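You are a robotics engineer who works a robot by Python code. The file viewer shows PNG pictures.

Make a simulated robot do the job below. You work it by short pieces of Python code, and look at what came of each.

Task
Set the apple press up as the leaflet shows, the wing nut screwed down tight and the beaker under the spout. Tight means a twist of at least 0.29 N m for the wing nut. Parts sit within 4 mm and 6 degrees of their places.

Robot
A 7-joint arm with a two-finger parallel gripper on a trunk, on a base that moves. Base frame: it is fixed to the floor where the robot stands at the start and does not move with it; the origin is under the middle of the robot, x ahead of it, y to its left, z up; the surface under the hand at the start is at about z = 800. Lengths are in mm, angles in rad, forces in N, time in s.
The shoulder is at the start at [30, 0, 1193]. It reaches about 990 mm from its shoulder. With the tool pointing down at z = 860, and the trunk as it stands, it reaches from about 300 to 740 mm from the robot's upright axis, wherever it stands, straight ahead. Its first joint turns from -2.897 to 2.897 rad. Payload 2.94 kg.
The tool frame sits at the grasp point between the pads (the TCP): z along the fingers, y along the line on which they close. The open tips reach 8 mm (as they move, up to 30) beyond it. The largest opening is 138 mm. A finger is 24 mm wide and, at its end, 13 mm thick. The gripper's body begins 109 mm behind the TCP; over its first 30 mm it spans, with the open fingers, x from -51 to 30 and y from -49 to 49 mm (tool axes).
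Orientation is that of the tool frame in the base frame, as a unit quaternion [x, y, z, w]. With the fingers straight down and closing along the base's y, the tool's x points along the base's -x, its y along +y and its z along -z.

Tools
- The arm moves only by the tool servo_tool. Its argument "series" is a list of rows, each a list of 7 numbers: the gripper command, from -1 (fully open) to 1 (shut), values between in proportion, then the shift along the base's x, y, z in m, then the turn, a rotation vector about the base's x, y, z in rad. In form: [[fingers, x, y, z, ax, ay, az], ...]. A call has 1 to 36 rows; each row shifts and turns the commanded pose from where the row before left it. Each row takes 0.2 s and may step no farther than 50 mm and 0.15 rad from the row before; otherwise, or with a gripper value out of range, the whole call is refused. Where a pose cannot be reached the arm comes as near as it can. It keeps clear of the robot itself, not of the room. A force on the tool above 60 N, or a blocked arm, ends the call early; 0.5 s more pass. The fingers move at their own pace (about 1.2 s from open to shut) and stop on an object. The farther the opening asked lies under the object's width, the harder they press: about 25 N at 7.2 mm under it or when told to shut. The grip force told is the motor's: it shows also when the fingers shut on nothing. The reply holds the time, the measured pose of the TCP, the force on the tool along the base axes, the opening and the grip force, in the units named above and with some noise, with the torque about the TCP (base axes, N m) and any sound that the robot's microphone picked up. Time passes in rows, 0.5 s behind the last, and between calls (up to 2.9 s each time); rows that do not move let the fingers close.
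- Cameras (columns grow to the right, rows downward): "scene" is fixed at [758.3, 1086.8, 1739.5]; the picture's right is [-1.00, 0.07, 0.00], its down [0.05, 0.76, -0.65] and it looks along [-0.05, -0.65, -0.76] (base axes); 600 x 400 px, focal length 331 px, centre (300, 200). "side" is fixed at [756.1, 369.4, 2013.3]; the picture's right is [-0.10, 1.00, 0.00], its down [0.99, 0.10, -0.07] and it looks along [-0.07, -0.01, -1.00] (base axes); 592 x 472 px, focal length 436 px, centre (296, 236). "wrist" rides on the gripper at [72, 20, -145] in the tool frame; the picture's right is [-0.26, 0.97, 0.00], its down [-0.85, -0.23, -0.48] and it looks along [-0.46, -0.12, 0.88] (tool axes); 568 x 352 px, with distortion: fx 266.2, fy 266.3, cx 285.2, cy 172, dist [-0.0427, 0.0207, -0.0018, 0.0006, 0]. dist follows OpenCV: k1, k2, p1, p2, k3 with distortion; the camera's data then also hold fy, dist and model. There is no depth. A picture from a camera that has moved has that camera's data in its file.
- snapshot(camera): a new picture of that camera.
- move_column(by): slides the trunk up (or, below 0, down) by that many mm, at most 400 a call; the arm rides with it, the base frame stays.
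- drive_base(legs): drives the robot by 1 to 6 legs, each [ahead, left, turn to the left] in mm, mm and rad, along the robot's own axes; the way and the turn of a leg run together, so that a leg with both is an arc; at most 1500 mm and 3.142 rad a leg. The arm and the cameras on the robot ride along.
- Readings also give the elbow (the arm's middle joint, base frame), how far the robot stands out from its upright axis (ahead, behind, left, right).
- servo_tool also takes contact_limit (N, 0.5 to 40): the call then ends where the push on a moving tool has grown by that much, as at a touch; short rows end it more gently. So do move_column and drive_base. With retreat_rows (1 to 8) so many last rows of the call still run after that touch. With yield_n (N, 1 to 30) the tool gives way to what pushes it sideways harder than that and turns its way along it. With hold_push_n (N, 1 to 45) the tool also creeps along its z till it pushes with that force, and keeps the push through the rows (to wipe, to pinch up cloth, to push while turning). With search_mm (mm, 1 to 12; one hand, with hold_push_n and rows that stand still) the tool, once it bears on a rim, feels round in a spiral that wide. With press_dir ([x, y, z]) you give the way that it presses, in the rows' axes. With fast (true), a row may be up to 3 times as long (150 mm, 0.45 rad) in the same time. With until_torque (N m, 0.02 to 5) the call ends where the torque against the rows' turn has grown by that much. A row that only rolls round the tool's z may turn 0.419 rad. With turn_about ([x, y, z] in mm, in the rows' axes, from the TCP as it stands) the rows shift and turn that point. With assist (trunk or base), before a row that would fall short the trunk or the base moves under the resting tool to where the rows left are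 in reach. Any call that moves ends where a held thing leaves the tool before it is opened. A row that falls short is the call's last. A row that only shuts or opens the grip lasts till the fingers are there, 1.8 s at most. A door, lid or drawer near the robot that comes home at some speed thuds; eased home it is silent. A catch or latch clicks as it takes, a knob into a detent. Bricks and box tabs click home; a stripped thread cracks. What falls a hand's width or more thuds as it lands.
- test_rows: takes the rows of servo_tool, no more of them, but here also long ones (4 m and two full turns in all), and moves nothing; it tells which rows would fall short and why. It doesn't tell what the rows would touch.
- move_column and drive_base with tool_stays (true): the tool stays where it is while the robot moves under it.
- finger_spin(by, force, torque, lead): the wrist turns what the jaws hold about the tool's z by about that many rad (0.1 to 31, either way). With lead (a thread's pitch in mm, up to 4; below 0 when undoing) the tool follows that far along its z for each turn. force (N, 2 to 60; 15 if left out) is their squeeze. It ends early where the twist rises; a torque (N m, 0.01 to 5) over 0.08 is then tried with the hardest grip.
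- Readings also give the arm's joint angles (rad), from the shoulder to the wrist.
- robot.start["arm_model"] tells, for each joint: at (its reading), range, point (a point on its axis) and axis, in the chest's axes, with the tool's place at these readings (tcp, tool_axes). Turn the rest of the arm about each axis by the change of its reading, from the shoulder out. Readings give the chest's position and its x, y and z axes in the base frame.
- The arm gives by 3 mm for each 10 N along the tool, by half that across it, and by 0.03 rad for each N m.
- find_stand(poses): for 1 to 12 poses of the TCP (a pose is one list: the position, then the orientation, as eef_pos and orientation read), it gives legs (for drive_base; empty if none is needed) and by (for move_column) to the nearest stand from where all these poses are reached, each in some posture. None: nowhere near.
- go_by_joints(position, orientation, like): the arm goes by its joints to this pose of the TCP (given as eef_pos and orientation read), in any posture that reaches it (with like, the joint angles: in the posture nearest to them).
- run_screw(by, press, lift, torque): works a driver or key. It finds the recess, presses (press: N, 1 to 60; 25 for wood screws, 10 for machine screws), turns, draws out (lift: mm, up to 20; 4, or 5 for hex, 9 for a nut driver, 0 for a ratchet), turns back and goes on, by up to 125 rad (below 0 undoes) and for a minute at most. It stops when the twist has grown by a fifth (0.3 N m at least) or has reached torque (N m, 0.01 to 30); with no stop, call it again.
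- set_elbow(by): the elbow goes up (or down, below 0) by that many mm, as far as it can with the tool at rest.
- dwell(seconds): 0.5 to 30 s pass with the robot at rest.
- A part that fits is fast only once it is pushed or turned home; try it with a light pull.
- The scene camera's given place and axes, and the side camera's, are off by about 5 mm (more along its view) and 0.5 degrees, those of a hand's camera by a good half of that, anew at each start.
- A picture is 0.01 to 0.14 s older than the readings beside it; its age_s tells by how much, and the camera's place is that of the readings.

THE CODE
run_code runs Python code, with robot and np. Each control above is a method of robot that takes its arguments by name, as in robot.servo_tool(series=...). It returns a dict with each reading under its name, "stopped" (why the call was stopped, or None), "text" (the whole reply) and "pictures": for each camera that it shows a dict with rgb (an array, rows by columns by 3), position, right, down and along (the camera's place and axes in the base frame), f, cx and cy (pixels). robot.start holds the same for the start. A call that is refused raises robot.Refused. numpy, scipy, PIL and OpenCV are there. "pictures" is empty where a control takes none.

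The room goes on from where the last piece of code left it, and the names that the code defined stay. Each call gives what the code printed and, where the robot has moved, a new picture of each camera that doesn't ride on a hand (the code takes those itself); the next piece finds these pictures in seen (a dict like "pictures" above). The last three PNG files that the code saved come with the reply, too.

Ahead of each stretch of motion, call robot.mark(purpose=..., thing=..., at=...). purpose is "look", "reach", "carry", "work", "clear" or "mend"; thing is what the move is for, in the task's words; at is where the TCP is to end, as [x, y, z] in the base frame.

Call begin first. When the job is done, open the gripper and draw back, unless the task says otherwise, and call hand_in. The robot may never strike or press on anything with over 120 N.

Request:
begin()

```text
The code runs in /workdir/runs/start0.
time: 0.0
eef_pos: [431.5, 20.9, 1188.9]
orientation: [0.0, 1.0, 0.0, 0.0]
force: [-0.1, 0.7, -0.2]
moment: [0.02, -0.01, 0.01]
opening: 138.2
gripper_force: 0.0
joint angles: [0.222, 0.08, 0.288, 1.845, -0.024, 1.22, 0.073]
elbow: [94.1, -2.3, 1549.5]
trunk travel left (down, up): [-413.0, 40.0]
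robot x, y, heading: [-1.0, -1.0, -0.001]
stands out: [483.0, 283.0, 283.0, 283.0]
chest position: [0.0, 0.9, 1193.2]
chest axes: [[1.0, 0.0, 0.0], [0.0, 1.0, 0.0], [0.0, 0.0, 1.0]]
at 0 s; pictures: scene, side
```

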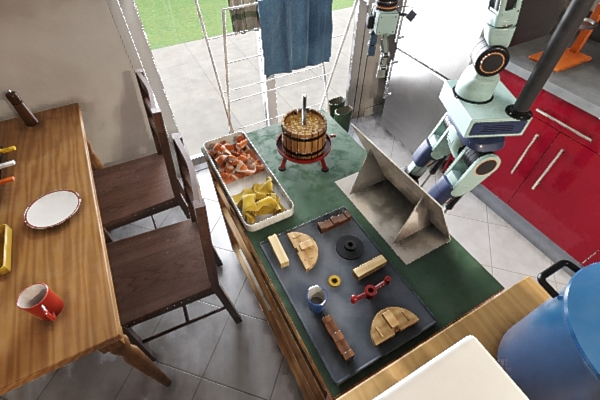

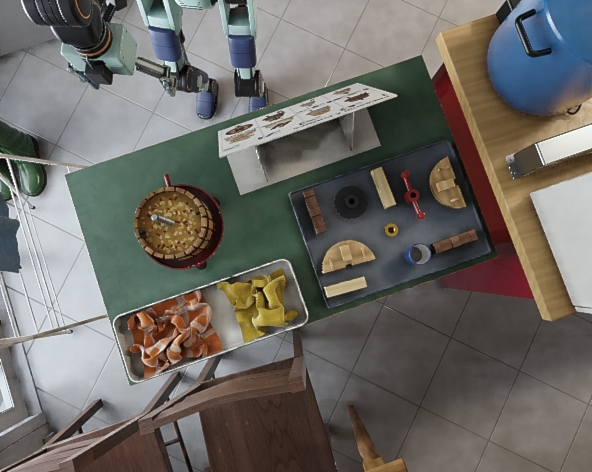

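```python
from PIL import Image
import numpy as np, cv2
print(robot.start.keys())
print(robot.start['arm_model'])
def save(img,name,scale=1,box=None):
    im=Image.fromarray(np.asarray(img).astype(np.uint8))
    if box: im=im.crop(box)
    im=im.resize((int(im.width*scale),int(im.height*scale)),Image.LANCZOS)
    im.save(name)
P={}
for c in ['scene','side','wrist']:
    r=robot.snapshot(camera=c)
    P[c]=r['pictures'][c]
    print({k:v for k,v in P[c].items() if k!='rgb'})
save(P['wrist']['rgb'],'w.png',2)
save(P['side']['rgb'],'s.png',4,(200,50,520,330))
save(P['scene']['rgb'],'c.png',4,(190,80,480,400))
```

```text
dict_keys(['stopped', 'text', 'time', 'eef_pos', 'orientation', 'force', 'moment', 'opening', 'gripper_force', 'joint angles', 'elbow', 'trunk travel left (down, up)', 'robot x, y, heading', 'stands out', 'chest position', 'chest axes', 'pictures', 'arm_model'])
{'at': [0.22148, 0.08116, 0.2878, 1.84446, -0.02461, 1.21929, 0.074], 'range': [[-2.86234, 2.86234], [-1.46608, 2.05949], [-2.56563, 2.56563], [0.03491, 2.56563], [-2.86234, 2.86234], [-2.00713, 2.00713], [-3.00197, 3.00197]], 'point': [[30.0, 0.0, -140.0], [30.0, 0.0, 0.0], [38.6, -1.9, 107.6], [92.5, -4.1, 356.2], [209.2, 3.7, 349.7], [432.0, 20.2, 267.8], [432.0, 20.2, 197.8]], 'axis': [[0.0, 0.0, -1.0], [0.2197, 0.9756, 0.0], [0.0791, -0.0178, 0.9967], [-0.0654, 0.9976, 0.023], [0.9363, 0.0693, -0.3442], [-0.0739, 0.9973, -0.0001], [0.0001, -0.0001, -1.0]], 'slides': [False, False, False, False, False, False, False], 'tcp': [432.0, 20.1, -4.2], 'tool_axes': [[-1.0, 0.0001, -0.0001], [0.0001, 1.0, -0.0001], [0.0001, -0.0001, -1.0]]}
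{'position': array([ 758.3, 1086.8, 1739.5]), 'right': array([-0.9974,  0.0719,  0.    ]), 'down': array([ 0.0547,  0.7586, -0.6492]), 'along': array([-0.0467, -0.6476, -0.7606]), 'f': 331.2, 'cx': 300.0, 'cy': 200.0, 'age_s': 0.089}
{'position': array([ 756.1,  369.4, 2013.3]), 'right': array([-0.0963,  0.9953,  0.    ]), 'down': array([ 0.9928,  0.0961, -0.0713]), 'along': array([-0.071 , -0.0069, -0.9975]), 'f': 436.0, 'cx': 296.0, 'cy': 236.0, 'age_s': 0.088}
{'position': array([ 359.2,   40.5, 1334.7]), 'right': array([0.2638, 0.9646, 0.0011]), 'down': array([ 0.8484, -0.2326,  0.4755]), 'along': array([ 0.4588, -0.1245, -0.8797]), 'f': 266.2, 'cx': 285.2, 'cy': 172.0, 'fy': 266.3, 'dist': array([-0.0427,  0.0207, -0.0018,  0.0006,  0.    ]), 'model': 'radial', 'age_s': 0.104}
at 0 s; pictures: w.png, s.png, c.png
```

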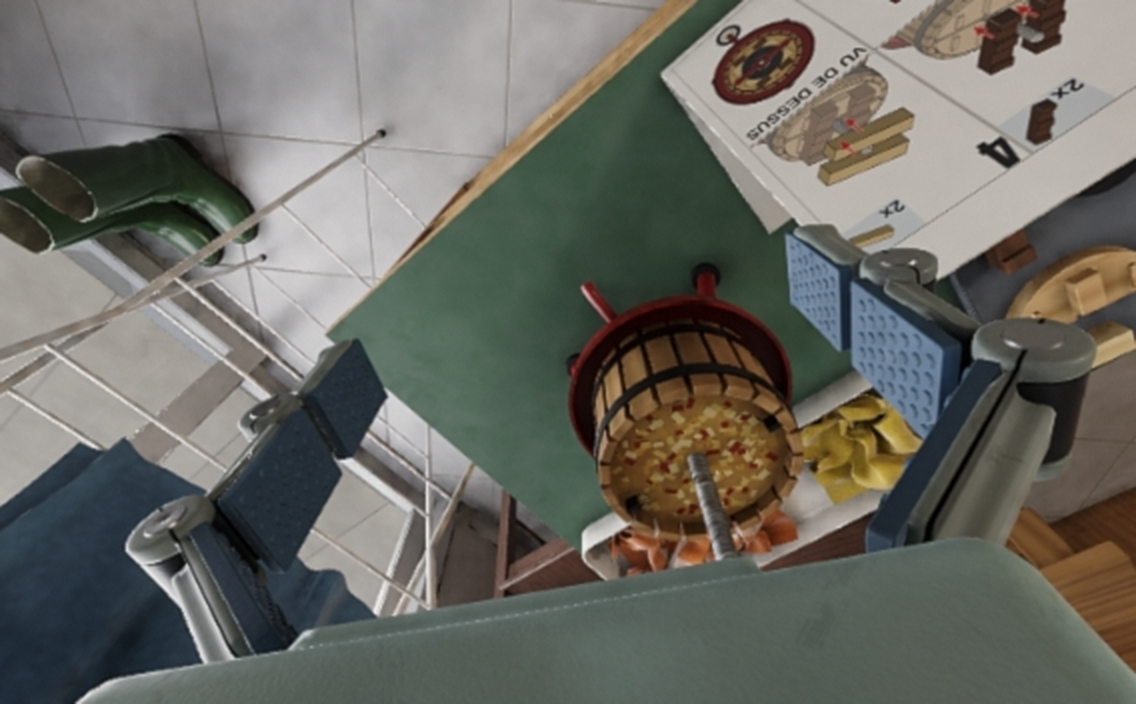

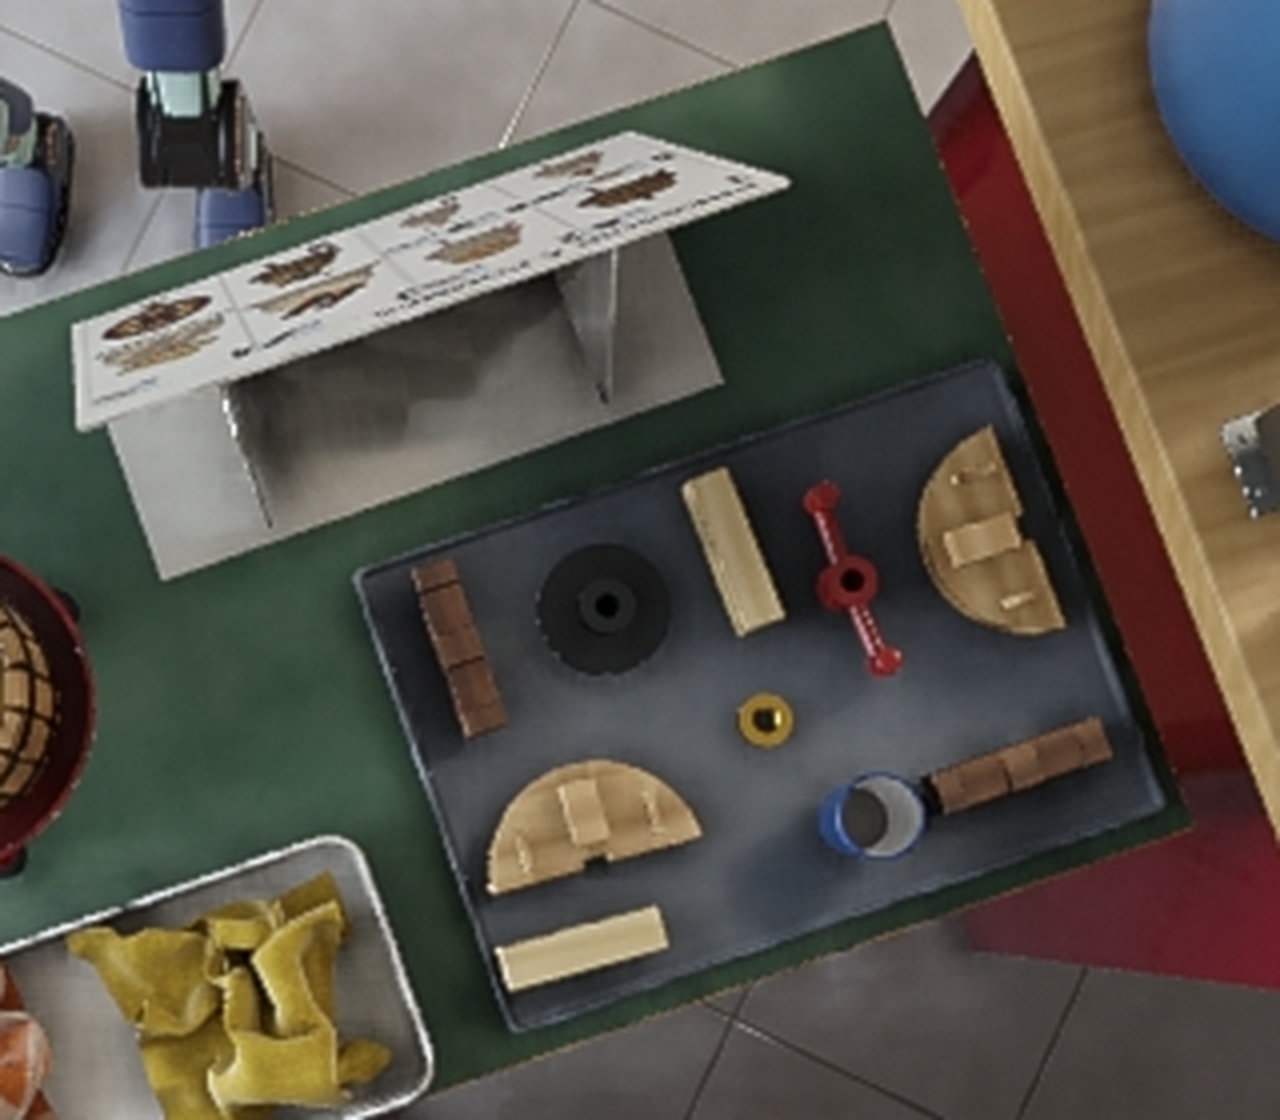

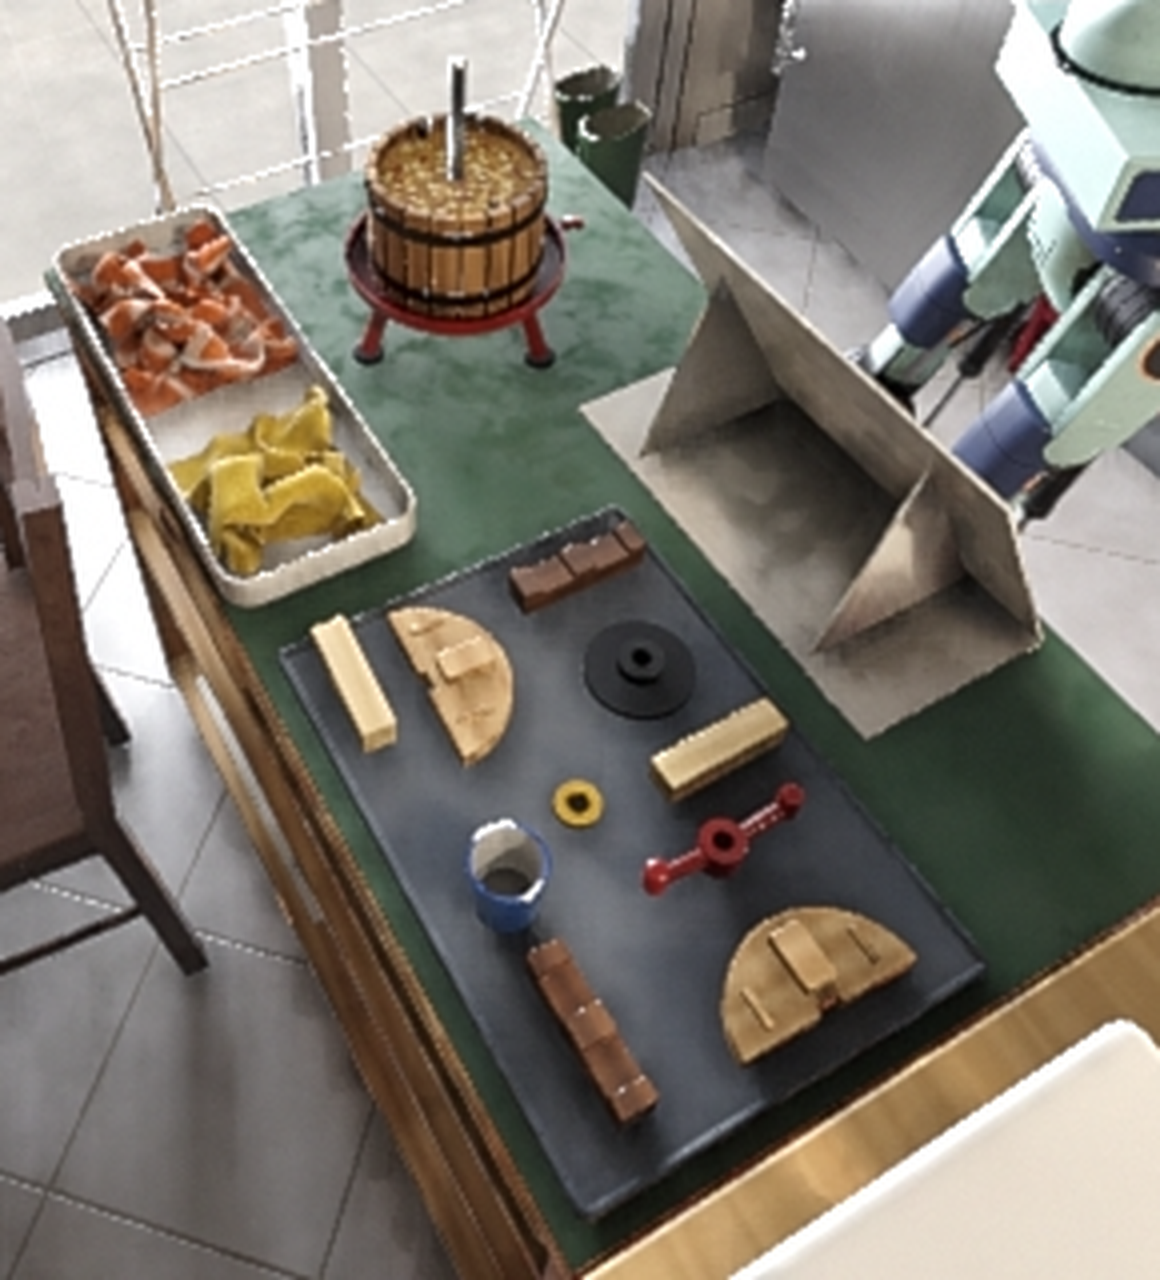

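```python
from scipy.spatial.transform import Rotation as Rot
np.set_printoptions(precision=3,suppress=True,linewidth=160)
def ray(p,u,v):
    if 'dist' in p:
        K=np.array([[p['f'],0,p['cx']],[0,p['fy'],p['cy']],[0,0,1]])
        x,y=cv2.undistortPoints(np.array([[[u,v]]],float),K,np.array(p['dist']))[0,0]
    else:
        x,y=(u-p['cx'])/p['f'],(v-p['cy'])/p['f']
    d=x*p['right']+y*p['down']+p['along']
    return np.array(p['position'],float),d/np.linalg.norm(d)
def onz(p,u,v,z):
    o,d=ray(p,u,v); return o+d*(z-o[2])/d[2]
def tri(*obs):
    A=np.zeros((3,3));b=np.zeros(3);R=[]
    for p,u,v in obs:
        o,d=ray(p,u,v);M=np.eye(3)-np.outer(d,d);A+=M;b+=M@o;R.append((o,M))
    X=np.linalg.solve(A,b)
    return X,[round(float(np.linalg.norm(M@(X-o))),1) for o,M in R]
def proj(p,X):
    X=np.atleast_2d(np.array(X,float))-p['position']
    x=X@p['right'];y=X@p['down'];z=X@p['along']
    x=x/z;y=y/z
    if 'dist' in p:
        k1,k2,p1,p2,k3=p['dist'];r2=x*x+y*y;k=1+k1*r2+k2*r2*r2+k3*r2**3
        x,y=x*k+2*p1*x*y+p2*(r2+2*x*x),y*k+p1*(r2+2*y*y)+2*p2*x*y
    return np.stack([p['cx']+p['f']*x,p['cy']+p.get('fy',p['f'])*y],-1)
S=lambda u,v:(P['side'],200+u/4-.5,50+v/4-.5)
C=lambda u,v:(P['scene'],190+u/4-.5,80+v/4-.5)
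for n,a,b in [('leaf top R',S(76,430),C(643,172)),('leaf top L',S(792,182),C(1010,510)),('leaf bot L',S(632,130),C(1043,640)),
 ('base c1',S(163,580),C(580,408)),('base c2',S(722,382),C(866,738)),
 ('washer',S(766,719),C(578,802)),('plate hub',S(607,604),C(641,657)),('nut',S(850,580),C(722,840)),('ball1',S(822,496),C(791,797)),('ball2',S(884,660),C(655,876)),
 ('beaker',S(882,815),C(509,862)),('tray c1',S(354,572),C(617,505)),('tray c2',S(995,358),C(987,968)),('tray c3',S(515,1034),C(278,653))]:
    print(n,*tri(a,b))
save(P['side']['rgb'],'s.png',8,(120,160,240,280))
save(P['scene']['rgb'],'c.png',10,(260,80,360,180))
save(np.rot90(P['wrist']['rgb'],2),'w.png',4,(0,160,280,352))
```

```text
leaf top R [ 525.413  174.053 1056.647] [3.5, 3.5]
leaf top L [ 346.783  559.861 1059.638] [3.4, 3.4]
leaf bot L [206.239 495.047 793.529] [3.6, 3.6]
base c1 [561.989 192.732 790.272] [5.0, 5.0]
base c2 [382.458 575.202 790.902] [4.3, 4.3]
washer [623.118 622.118 806.616] [3.0, 3.0]
plate hub [555.643 503.763 819.738] [3.0, 3.0]
nut [523.695 668.555 823.503] [2.8, 2.8]
ball1 [468.516 642.765 833.104] [3.7, 3.7]
ball2 [578.153 694.619 828.232] [2.1, 2.1]
beaker [685.457 691.717 862.197] [2.6, 2.6]
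tray c1 [546.3   327.126 800.942] [3.8, 3.8]
tray c2 [349.279 765.981 796.593] [3.2, 3.2]
tray c3 [855.001 468.207 804.611] [3.9, 3.9]
at 0 s; pictures: s.png, c.png, w.png
```

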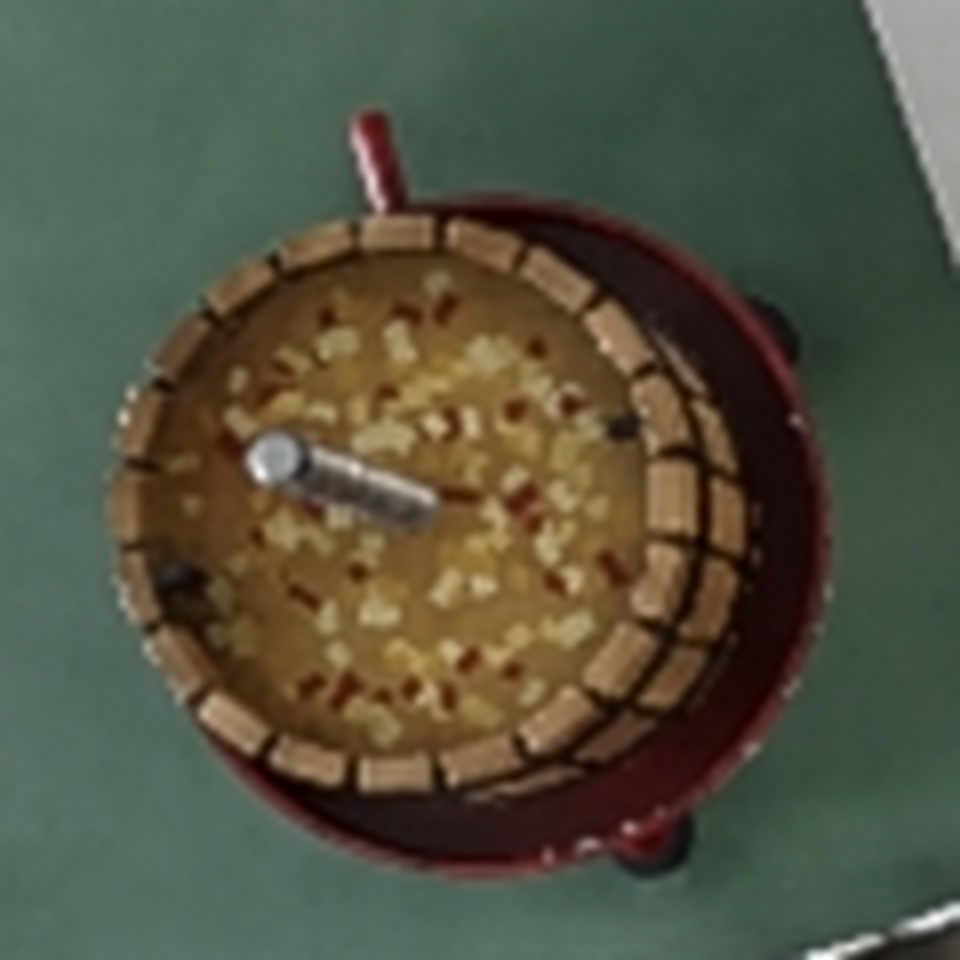

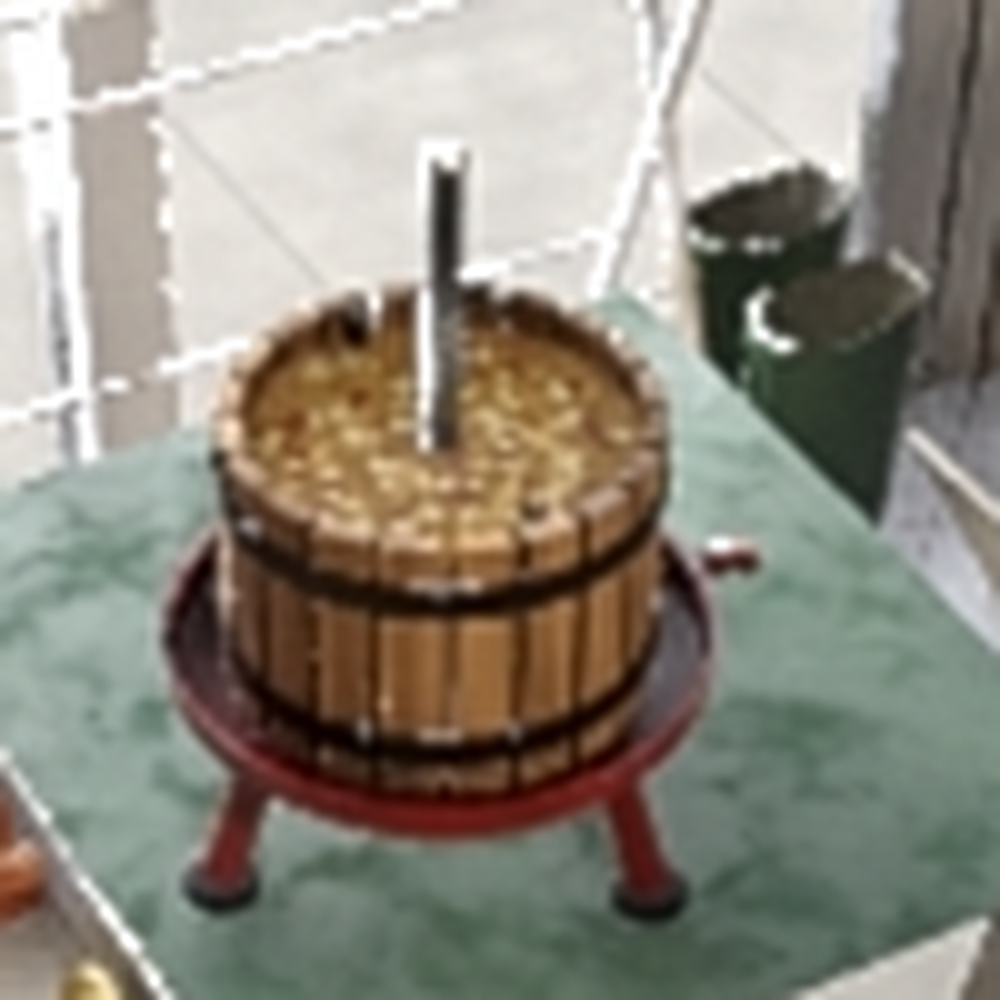

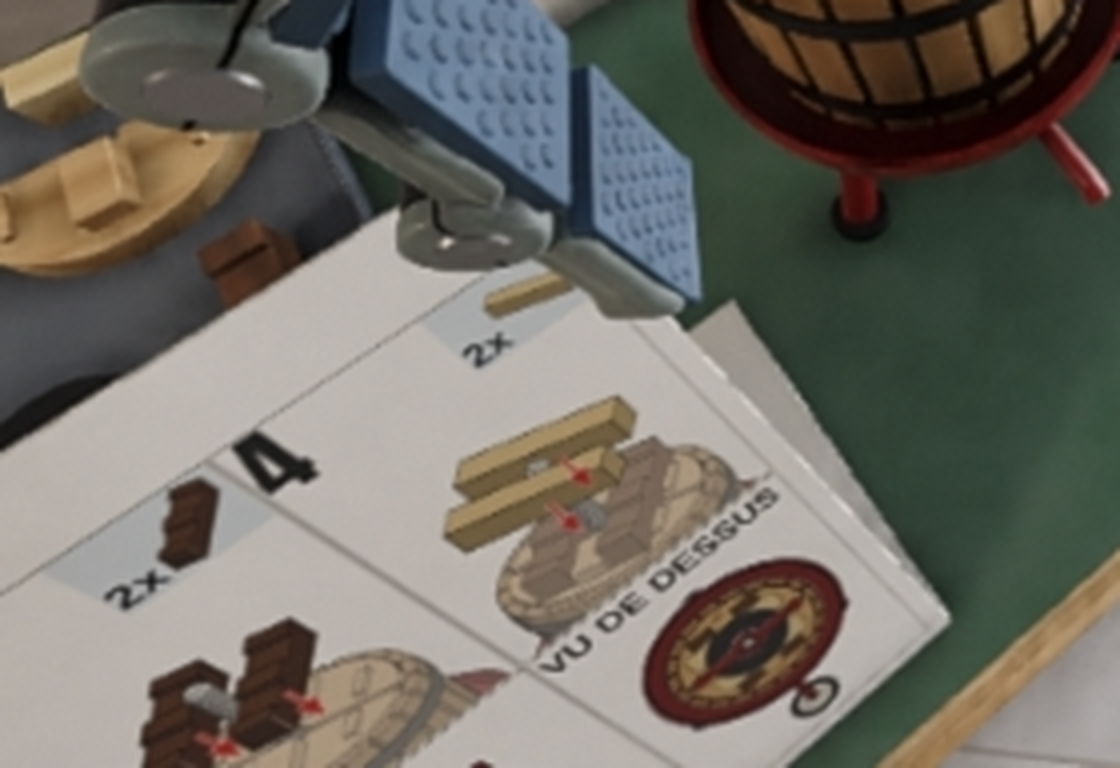

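```python
print('spindle top',tri((P['side'],120+277/8-.5,160+458/8-.5),(P['scene'],260+443/10-.5,80+153/10-.5)))
print('spindle foot',tri((P['side'],120+415/8-.5,160+505/8-.5),(P['scene'],260+440/10-.5,80+440/10-.5),(P['wrist'],697/2-.5,462/2-.5)))
print('spout',tri((P['side'],120+368/8-.5,160+115/8-.5),(P['scene'],260+757/10-.5,80+555/10-.5),(P['wrist'],586/2-.5,285/2-.5)))
for n,(u,v) in dict(t1=(65,174),t2=(421,55),t3=(498,256)).items(): print(n,onz(P['side'],u,v,795))
print(onz(P['wrist'],327/2,333/2,795),onz(P['wrist'],692/2,0,795))
def ortho(p,z,c,half,res=1.0,ang=0):
    # up = +u (ahead), left = +v
    eu=np.array([np.cos(ang),np.sin(ang),0]);ev=np.array([-np.sin(ang),np.cos(ang),0])
    hu,hv=half
    U=np.arange(hu,-hu,-res);V=np.arange(hv,-hv,-res)
    UU,VV=np.meshgrid(U,V,indexing='ij')
    X=np.array([c[0],c[1],z])+UU[...,None]*eu+VV[...,None]*ev
    q=proj(p,X.reshape(-1,3)).reshape(len(U),len(V),2).astype(np.float32)
    return cv2.remap(p['rgb'],q[...,0],q[...,1],cv2.INTER_CUBIC)
save(ortho(P['side'],795,(600,400),(700,800),1.5),'o.png')
parts={'half1':S(590,815),'half2':S(985,540),'dark1':S(460,648),'dark2':S(1022,765),'light1':S(583,948),'light2':S(735,550),'plate':S(607,604),'washer':S(766,719),'nut':S(850,580),'beaker':S(870,815)}
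A=np.radians(25);eu=np.array([np.cos(A),np.sin(A),0]);ev=np.array([-np.sin(A),np.cos(A),0])
def Rdown(yaw): return Rot.from_euler('z',yaw)*Rot.from_quat([0,1,0,0])
for n,o in parts.items():
    X=onz(*o,820);print(n,X,round(X@eu),round(X@ev))
    try: print('   ',robot.find_stand(poses=[list(X)+list(Rdown(A).as_quat())])['text'])
    except Exception as e: print(e)
# leaflet from side
src=np.float32([[200+792/4,50+182/4],[200+76/4,50+430/4],[200+72/4,50+325/4],[200+632/4,50+130/4]])-.5
M=cv2.getPerspectiveTransform(src,np.float32([[0,0],[1000,0],[1000,500],[0,500]]))
save(cv2.warpPerspective(P['side']['rgb'],M,(1000,500),flags=cv2.INTER_CUBIC),'l.png')
```

```text
spindle top (array([ 675.192,   61.415, 1098.96 ]), [4.1, 4.1])
spindle foot (array([676.653,  65.45 , 983.809]), [3.0, 5.6, 3.0])
spout (array([540.213,   4.257, 872.968]), [4.7, 6.2, 2.2])
t1 [ 557.25  -306.641  795.   ]
t2 [113.208 669.67  795.   ]
t3 [670.794 927.723 795.   ]
[ 553.122 -301.966  795.   ] [343.451 154.08  795.   ]
half1 [704.822 504.587 820.   ] 852 159
    legs: [[1050.0, 825.0, 0.0]]
by: 0.0
half2 [489.053 759.813 820.   ] 764 482
    legs: None
by: None
dark1 [598.905 405.351 820.   ] 714 114
    legs: [[0.0, 150.0, 0.0]]
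by: -100.0
dark2 [642.179 796.277 820.   ] 919 450
    legs: [[1050.0, 825.0, 0.0]]
by: 0.0
light1 [795.388 507.812 820.   ] 935 124
    legs: [[1050.0, 825.0, 0.0]]
by: 0.0
light2 [512.677 588.254 820.   ] 713 316
    legs: [[-75.0, 300.0, 0.0]]
by: -100.0
plate [558.713 503.447 820.   ] 719 220
    legs: [[0.0, 150.0, 0.0]]
by: -100.0
washer [627.532 619.077 820.   ] 830 296
    legs: [[1050.0, 825.0, 0.0]]
by: 0.0
nut [525.9   669.025 820.   ] 759 384
    legs: [[-75.0, 300.0, 0.0], [0.0, 0.0, 0.262]]
by: -100.0
beaker [686.379 695.21  820.   ] 916 340
    legs: [[1050.0, 825.0, 0.0]]
by: 0.0
at 0 s; pictures: scene, side, o.png, l.png
```

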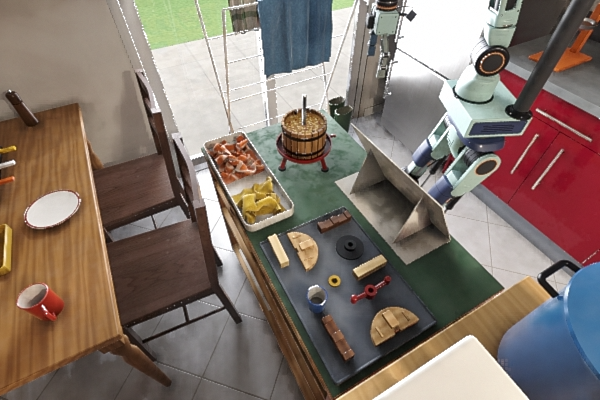

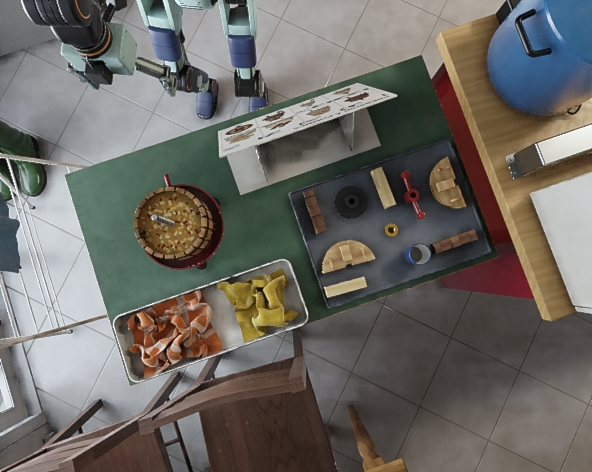

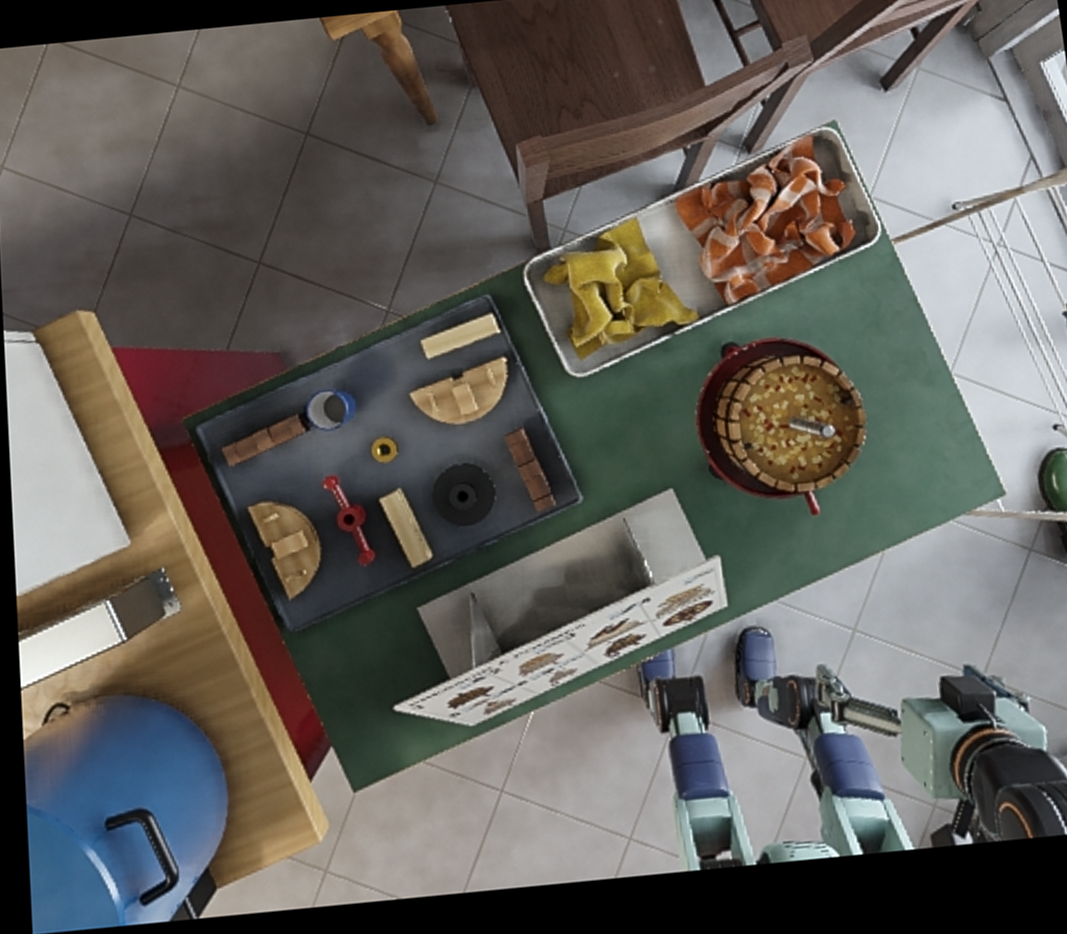

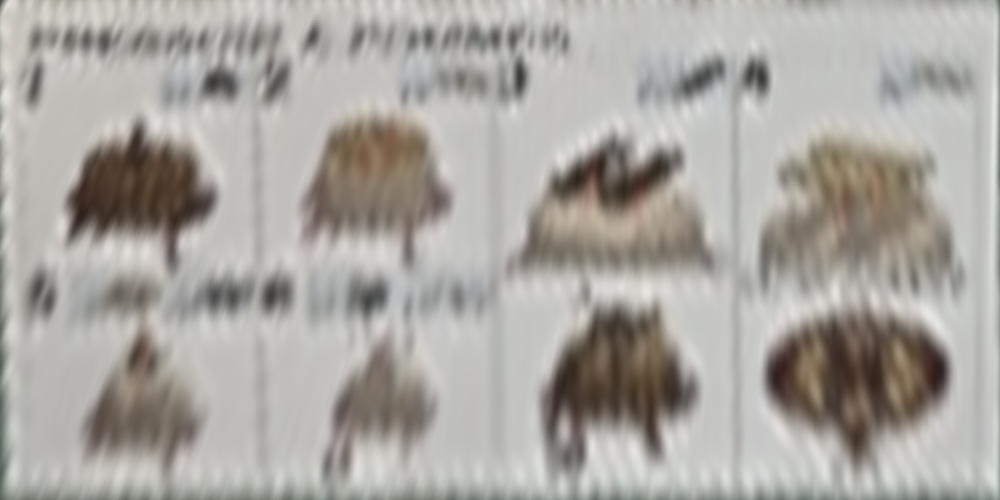

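```python
A=np.radians(24.5);eu=np.array([np.cos(A),np.sin(A),0]);ev=np.array([-np.sin(A),np.cos(A),0]);ez=np.array([0,0,1.])
RT=np.stack([eu,ev,ez],1)
W=lambda u,v,z:RT@np.array([u,v,z],float)
L=lambda X:np.array(X,float)@RT
for v in (-200,0,150,300,450):
  for u in (740,770,790,810,830,860):
    r=robot.find_stand(poses=[list(W(u,v,1000 if v!=-200 else 1000))+list(Rdown(A).as_quat())])
    lg=r['legs']
    print(u,v,lg,r['by'], None if not lg else L([lg[0][0],lg[0][1],0]))
r=robot.snapshot(camera='wrist');print(r['text'])
```

```text
740 -200 [[150.0, -150.0, 0.0]] 0.0 [  74.29  -198.698    0.   ]
770 -200 [[150.0, -150.0, 0.0]] 0.0 [  74.29  -198.698    0.   ]
790 -200 None None None
810 -200 None None None
830 -200 None None None
860 -200 None None None
740 0 [[75.0, 0.0, 0.0]] 0.0 [ 68.247 -31.102   0.   ]
770 0 [[75.0, 0.0, 0.0], [0.0, 0.0, 0.524]] 0.0 [ 68.247 -31.102   0.   ]
790 0 None None None
810 0 [[1050.0, 825.0, 0.0]] 0.0 [1297.581  315.29     0.   ]
830 0 [[1050.0, 825.0, 0.0]] 0.0 [1297.581  315.29     0.   ]
860 0 [[1050.0, 825.0, 0.0]] 0.0 [1297.581  315.29     0.   ]
740 150 [[0.0, 150.0, 0.0]] 0.0 [ 62.204 136.494   0.   ]
770 150 [[1050.0, 825.0, 0.0]] 0.0 [1297.581  315.29     0.   ]
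790 150 [[1050.0, 825.0, 0.0]] 0.0 [1297.581  315.29     0.   ]
810 150 [[1050.0, 825.0, 0.0]] 0.0 [1297.581  315.29     0.   ]
830 150 [[1050.0, 825.0, 0.0]] 0.0 [1297.581  315.29     0.   ]
860 150 [[1050.0, 825.0, 0.0]] 0.0 [1297.581  315.29     0.   ]
740 300 [[-75.0, 300.0, 0.0]] 0.0 [ 56.161 304.09    0.   ]
770 300 [[1050.0, 825.0, 0.0]] 0.0 [1297.581  315.29     0.   ]
790 300 [[1050.0, 825.0, 0.0]] 0.0 [1297.581  315.29     0.   ]
810 300 [[1050.0, 825.0, 0.0]] 0.0 [1297.581  315.29     0.   ]
830 300 [[1050.0, 825.0, 0.0]] 0.0 [1297.581  315.29     0.   ]
860 300 [[1050.0, 825.0, 0.0]] 0.0 [1297.581  315.29     0.   ]
740 450 [[-150.0, 450.0, 0.0]] 0.0 [ 50.118 471.687   0.   ]
770 450 [[1050.0, 825.0, 0.0]] 0.0 [1297.581  315.29     0.   ]
790 450 [[1050.0, 825.0, 0.0]] 0.0 [1297.581  315.29     0.   ]
810 450 [[1050.0, 825.0, 0.0]] 0.0 [1297.581  315.29     0.   ]
830 450 [[1050.0, 825.0, 0.0]] 0.0 [1297.581  315.29     0.   ]
860 450 [[1050.0, 825.0, 0.0]] 0.0 [1297.581  315.29     0.   ]
taken
at 0 s; pictures: scene, side
```

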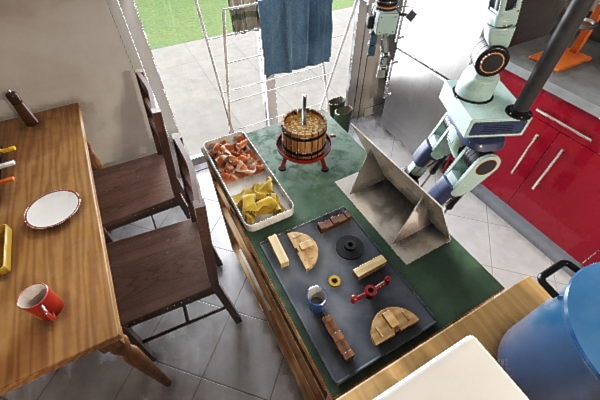

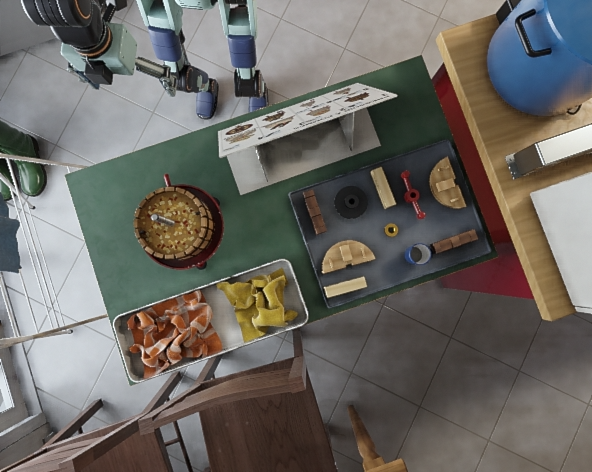

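```python
from scipy.optimize import least_squares
from scipy.interpolate import CubicSpline, PchipInterpolator
from scipy.spatial.transform import Slerp
AM=robot.start['arm_model']
q0=np.array(AM['at']);PT=np.array(AM['point']);AX=np.array(AM['axis']);AX/=np.linalg.norm(AX,axis=1)[:,None];RG=np.array(AM['range'])
def fk(q):
    R=np.eye(3);t=np.zeros(3);pts=[]
    for i in range(7):
        pts.append(R@PT[i]+t)
        Ri=Rot.from_rotvec(AX[i]*(q[i]-q0[i])).as_matrix()
        t=t+R@(PT[i]-Ri@PT[i]);R=R@Ri
    return R@np.array(AM['tcp'])+t,R@np.array(AM['tool_axes']).T,np.array(pts)
st=dict(robot.start)
cmd={'p':np.array([432.0,21.0,1189.0]),'R':Rot.from_quat([0,1,0,0]),'g':-1.0}
def ori(yaw=0,lean=0,side=0):
    # degrees, table frame. yaw 0: closing along v. lean>0: fingers point ahead (away from camera side). side>0: fingers point to tool +y
    return Rot.from_euler('z',A+np.radians(yaw))*Rot.from_euler('y',-np.radians(lean))*Rot.from_euler('x',np.radians(side))*Rot.from_quat([0,1,0,0])
def G(w): return float(np.clip(1-2*w/138.,-1,1))
def show(r):
    global st
    if 'eef_pos' in r: st=r
    R=Rot.from_quat(r['orientation'])
    print('t',r['time'],'stop',r['stopped'],'| L',L(r['eef_pos']).round(1),'err',L(np.array(r['eef_pos'])-cmd['p']).round(1),'rot err',L((R*cmd['R'].inv()).as_rotvec()).round(3),'| F',L(r['force']).round(1),'M',L(r['moment']).round(2),'open',r['opening'],'gf',r['gripper_force'])
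    b=r['robot x, y, heading']
    print('    q',r['joint angles'],'elbow',L(r['elbow']).round(),'base',L([b[0],b[1],0])[:2].round(),round(np.degrees(b[2]-A),1),'chest z',r['chest position'][2])
def plan(wps,step=35,astep=0.11,blend=40,ease=True):
    # wps: list of (pos world, Rot or None, grip or None); rounded corners, eased speed
    ps=[cmd['p']];Rs=[cmd['R']];gs=[cmd['g']]
    for w in wps:
        ps.append(np.array(w[0],float));Rs.append(w[1] if len(w)>1 and w[1] is not None else Rs[-1]);gs.append(w[2] if len(w)>2 and w[2] is not None else gs[-1])
    ps=np.array(ps)
    c=[max(np.linalg.norm(ps[i+1]-ps[i])/step,(Rs[i+1]*Rs[i].inv()).magnitude()/astep,1e-3) for i in range(len(ps)-1)]
    T=np.r_[0,np.cumsum(c)];sl=Slerp(T,Rot.concatenate(Rs))
    lin=lambda t:np.array([np.interp(t,T,ps[:,k]) for k in range(3)])
    def pos(t):
        for i in range(1,len(T)-1):
            b=min(blend/step,c[i-1]/2,c[i]/2)
            if b>0 and abs(t-T[i])<b:
                s=(t-T[i]+b)/(2*b);return (1-s)**2*lin(T[i]-b)+2*s*(1-s)*ps[i]+s*s*lin(T[i]+b)
        return lin(t)
    if ease and T[-1]>1.0:
        n=int(np.ceil(T[-1]+1.5))
        w=np.minimum(1,np.minimum(np.arange(1,n+1),np.arange(n,0,-1))/2.4)
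    else:
        n=int(np.ceil(T[-1]));w=np.ones(n)
    ts=np.clip(np.cumsum(w)/w.sum()*T[-1],0,T[-1])
    rows=[];p=ps[0];R=Rs[0];tr=[]
    for t in ts:
        pn=pos(t);Rn=sl(t);g=float(np.interp(t,T,gs))
        rows.append([g]+list((pn-p)/1000)+list((Rn*R.inv()).as_rotvec()));p,R=pn,Rn;tr.append((pn,Rn,g))
    return [[float(x) for x in r] for r in rows],tr
def test(wps,**k):
    rows,tr=plan(wps,**k);r=robot.test_rows(series=rows);print(len(rows),r['text']);return r
def go(wps,step=35,astep=0.11,blend=40,ease=True,tail=None,**kw):
    rows,tr=plan(wps,step,astep,blend,ease)
    g=tr[-1][2]
    for x in (tail or []):
        g=x if x is not None else g; rows.append([g,0,0,0,0,0,0])
    r=robot.servo_tool(series=rows,**kw)
    cmd['p'],cmd['R'],cmd['g']=tr[-1][0],tr[-1][1],g
    show(r)
    if r['stopped']:
        print(r['text']);sync(r)
    elif 'sound' in r: print('SOUND',r['sound'])
    return r
def sync(r):
    cmd['p']=np.array(r['eef_pos'],float);cmd['R']=Rot.from_quat(r['orientation'])
CR=np.array([[-0.2638,0.9646,-0.0011],[-0.8484,-0.2326,-0.4755],[-0.4588,-0.1245,0.8797]])
def vcam(p,R):
    c=dict(P['wrist']);M=R.as_matrix();c['position']=p+M@np.array([72,20,-145.]);c['right'],c['down'],c['along']=M@CR[0],M@CR[1],M@CR[2];return c
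TR,TL,BL=np.array([525,174,1057.]),np.array([347,560,1060.]),np.array([206,495,795.]);BR=BL+TR-TL
print(L(TR),L(TL),L(BL))
for (u,v,z,yaw,lean) in [(400,200,1060,15,20),(420,210,1040,15,22),(410,190,1050,10,22),(410,210,1060,10,22)]:
    c=vcam(W(u,v,z),ori(yaw,lean));print((u,v,z,yaw,lean),proj(c,[TL,TR,BR,BL]).round().tolist())
    test([(W(u,v,z),ori(yaw,lean))])
```

```text
[ 549.886  -59.381 1057.   ] [ 547.985  365.68  1060.   ] [392.725 365.004 795.   ]
(400, 200, 1060, 15, 20) [[436.0, 252.0], [23.0, 283.0], [55.0, 18.0], [391.0, 10.0]]
13 every row is in reach
(420, 210, 1040, 15, 22) [[442.0, 257.0], [-19.0, 298.0], [14.0, -4.0], [394.0, -11.0]]
13 every row is in reach
(410, 190, 1050, 10, 22) [[469.0, 242.0], [52.0, 292.0], [58.0, 24.0], [407.0, -19.0]]
13 every row is in reach
(410, 210, 1060, 10, 22) [[445.0, 236.0], [37.0, 284.0], [45.0, 23.0], [388.0, -19.0]]
13 every row is in reach
at 0 s; pictures: scene, side
```

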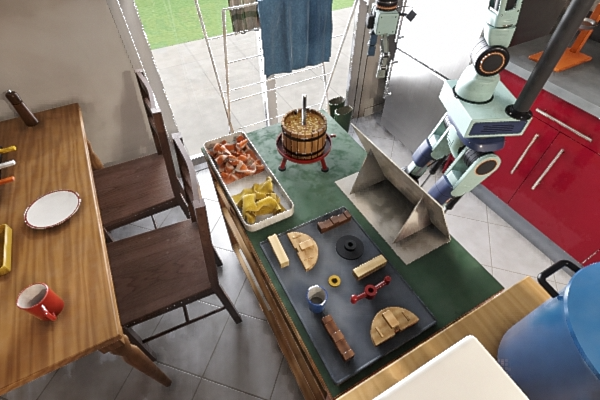

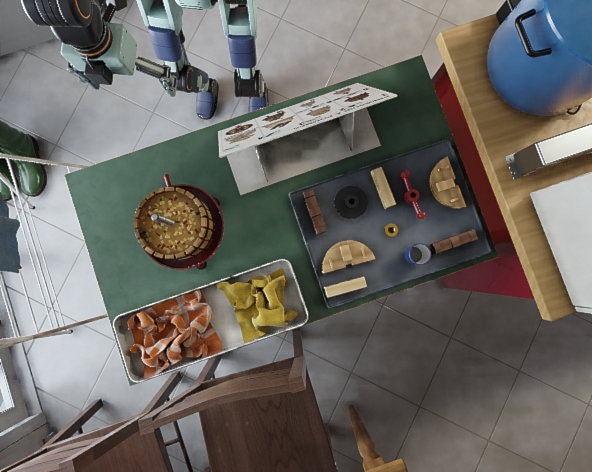

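```python
WV={}
def snap(name,cam='wrist',n=4):
    ps=[robot.snapshot(camera=cam)['pictures'][cam] for _ in range(n)]
    p=dict(ps[-1]);p['rgb']=np.mean([x['rgb'] for x in ps],0).round().astype(np.uint8)
    for k in ('position','right','down','along'): p[k]=np.mean([x[k] for x in ps],0)
    p['st']={k:v for k,v in st.items() if k!='pictures'};p['cmd']=dict(cmd)
    WV[name]=p;return p
snap('w0');snap('side0','side',6);snap('scene0','scene',6)
robot.mark(purpose='look',thing='leaflet',at=list(W(400,220,1060)))
r=go([(W(400,30,1085),ori(0,14))])
print(r['pictures'].keys())
snap('w1')
r=go([(W(400,220,1060),ori(15,20))])
snap('w2')
save(np.rot90(WV['w1']['rgb'],2),'a.png',2.5);save(np.rot90(WV['w2']['rgb'],2),'b.png',2.5)
```

```text
t 2.4 stop None | L [ 400.5   29.9 1084.6] err [ 0.5 -0.1 -0.4] rot err [-0.002 -0.001  0.001] | F [-0.2 -0.   1.1] M [0.03 0.02 0.02] open 138.2 gf 0.1
    q [-0.026, -0.031, 0.529, 2.32, -0.03, 0.609, 0.152] elbow [  51.   -5. 1553.] base [-1. -0.] -24.6 chest z 1193.2
dict_keys([])
t 4.2 stop None | L [ 399.8  219.8 1059.7] err [-0.2 -0.2 -0.3] rot err [-0.004  0.001  0.002] | F [-0.1  0.3  0.1] M [ 0.    0.01 -0.01] open 138.2 gf 0.0
    q [-0.419, 0.182, 0.695, 2.234, -0.543, 0.504, 0.841] elbow [ 119.    8. 1542.] base [-1. -0.] -24.6 chest z 1193.2
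at 4 s; pictures: scene, side, a.png, b.png
```

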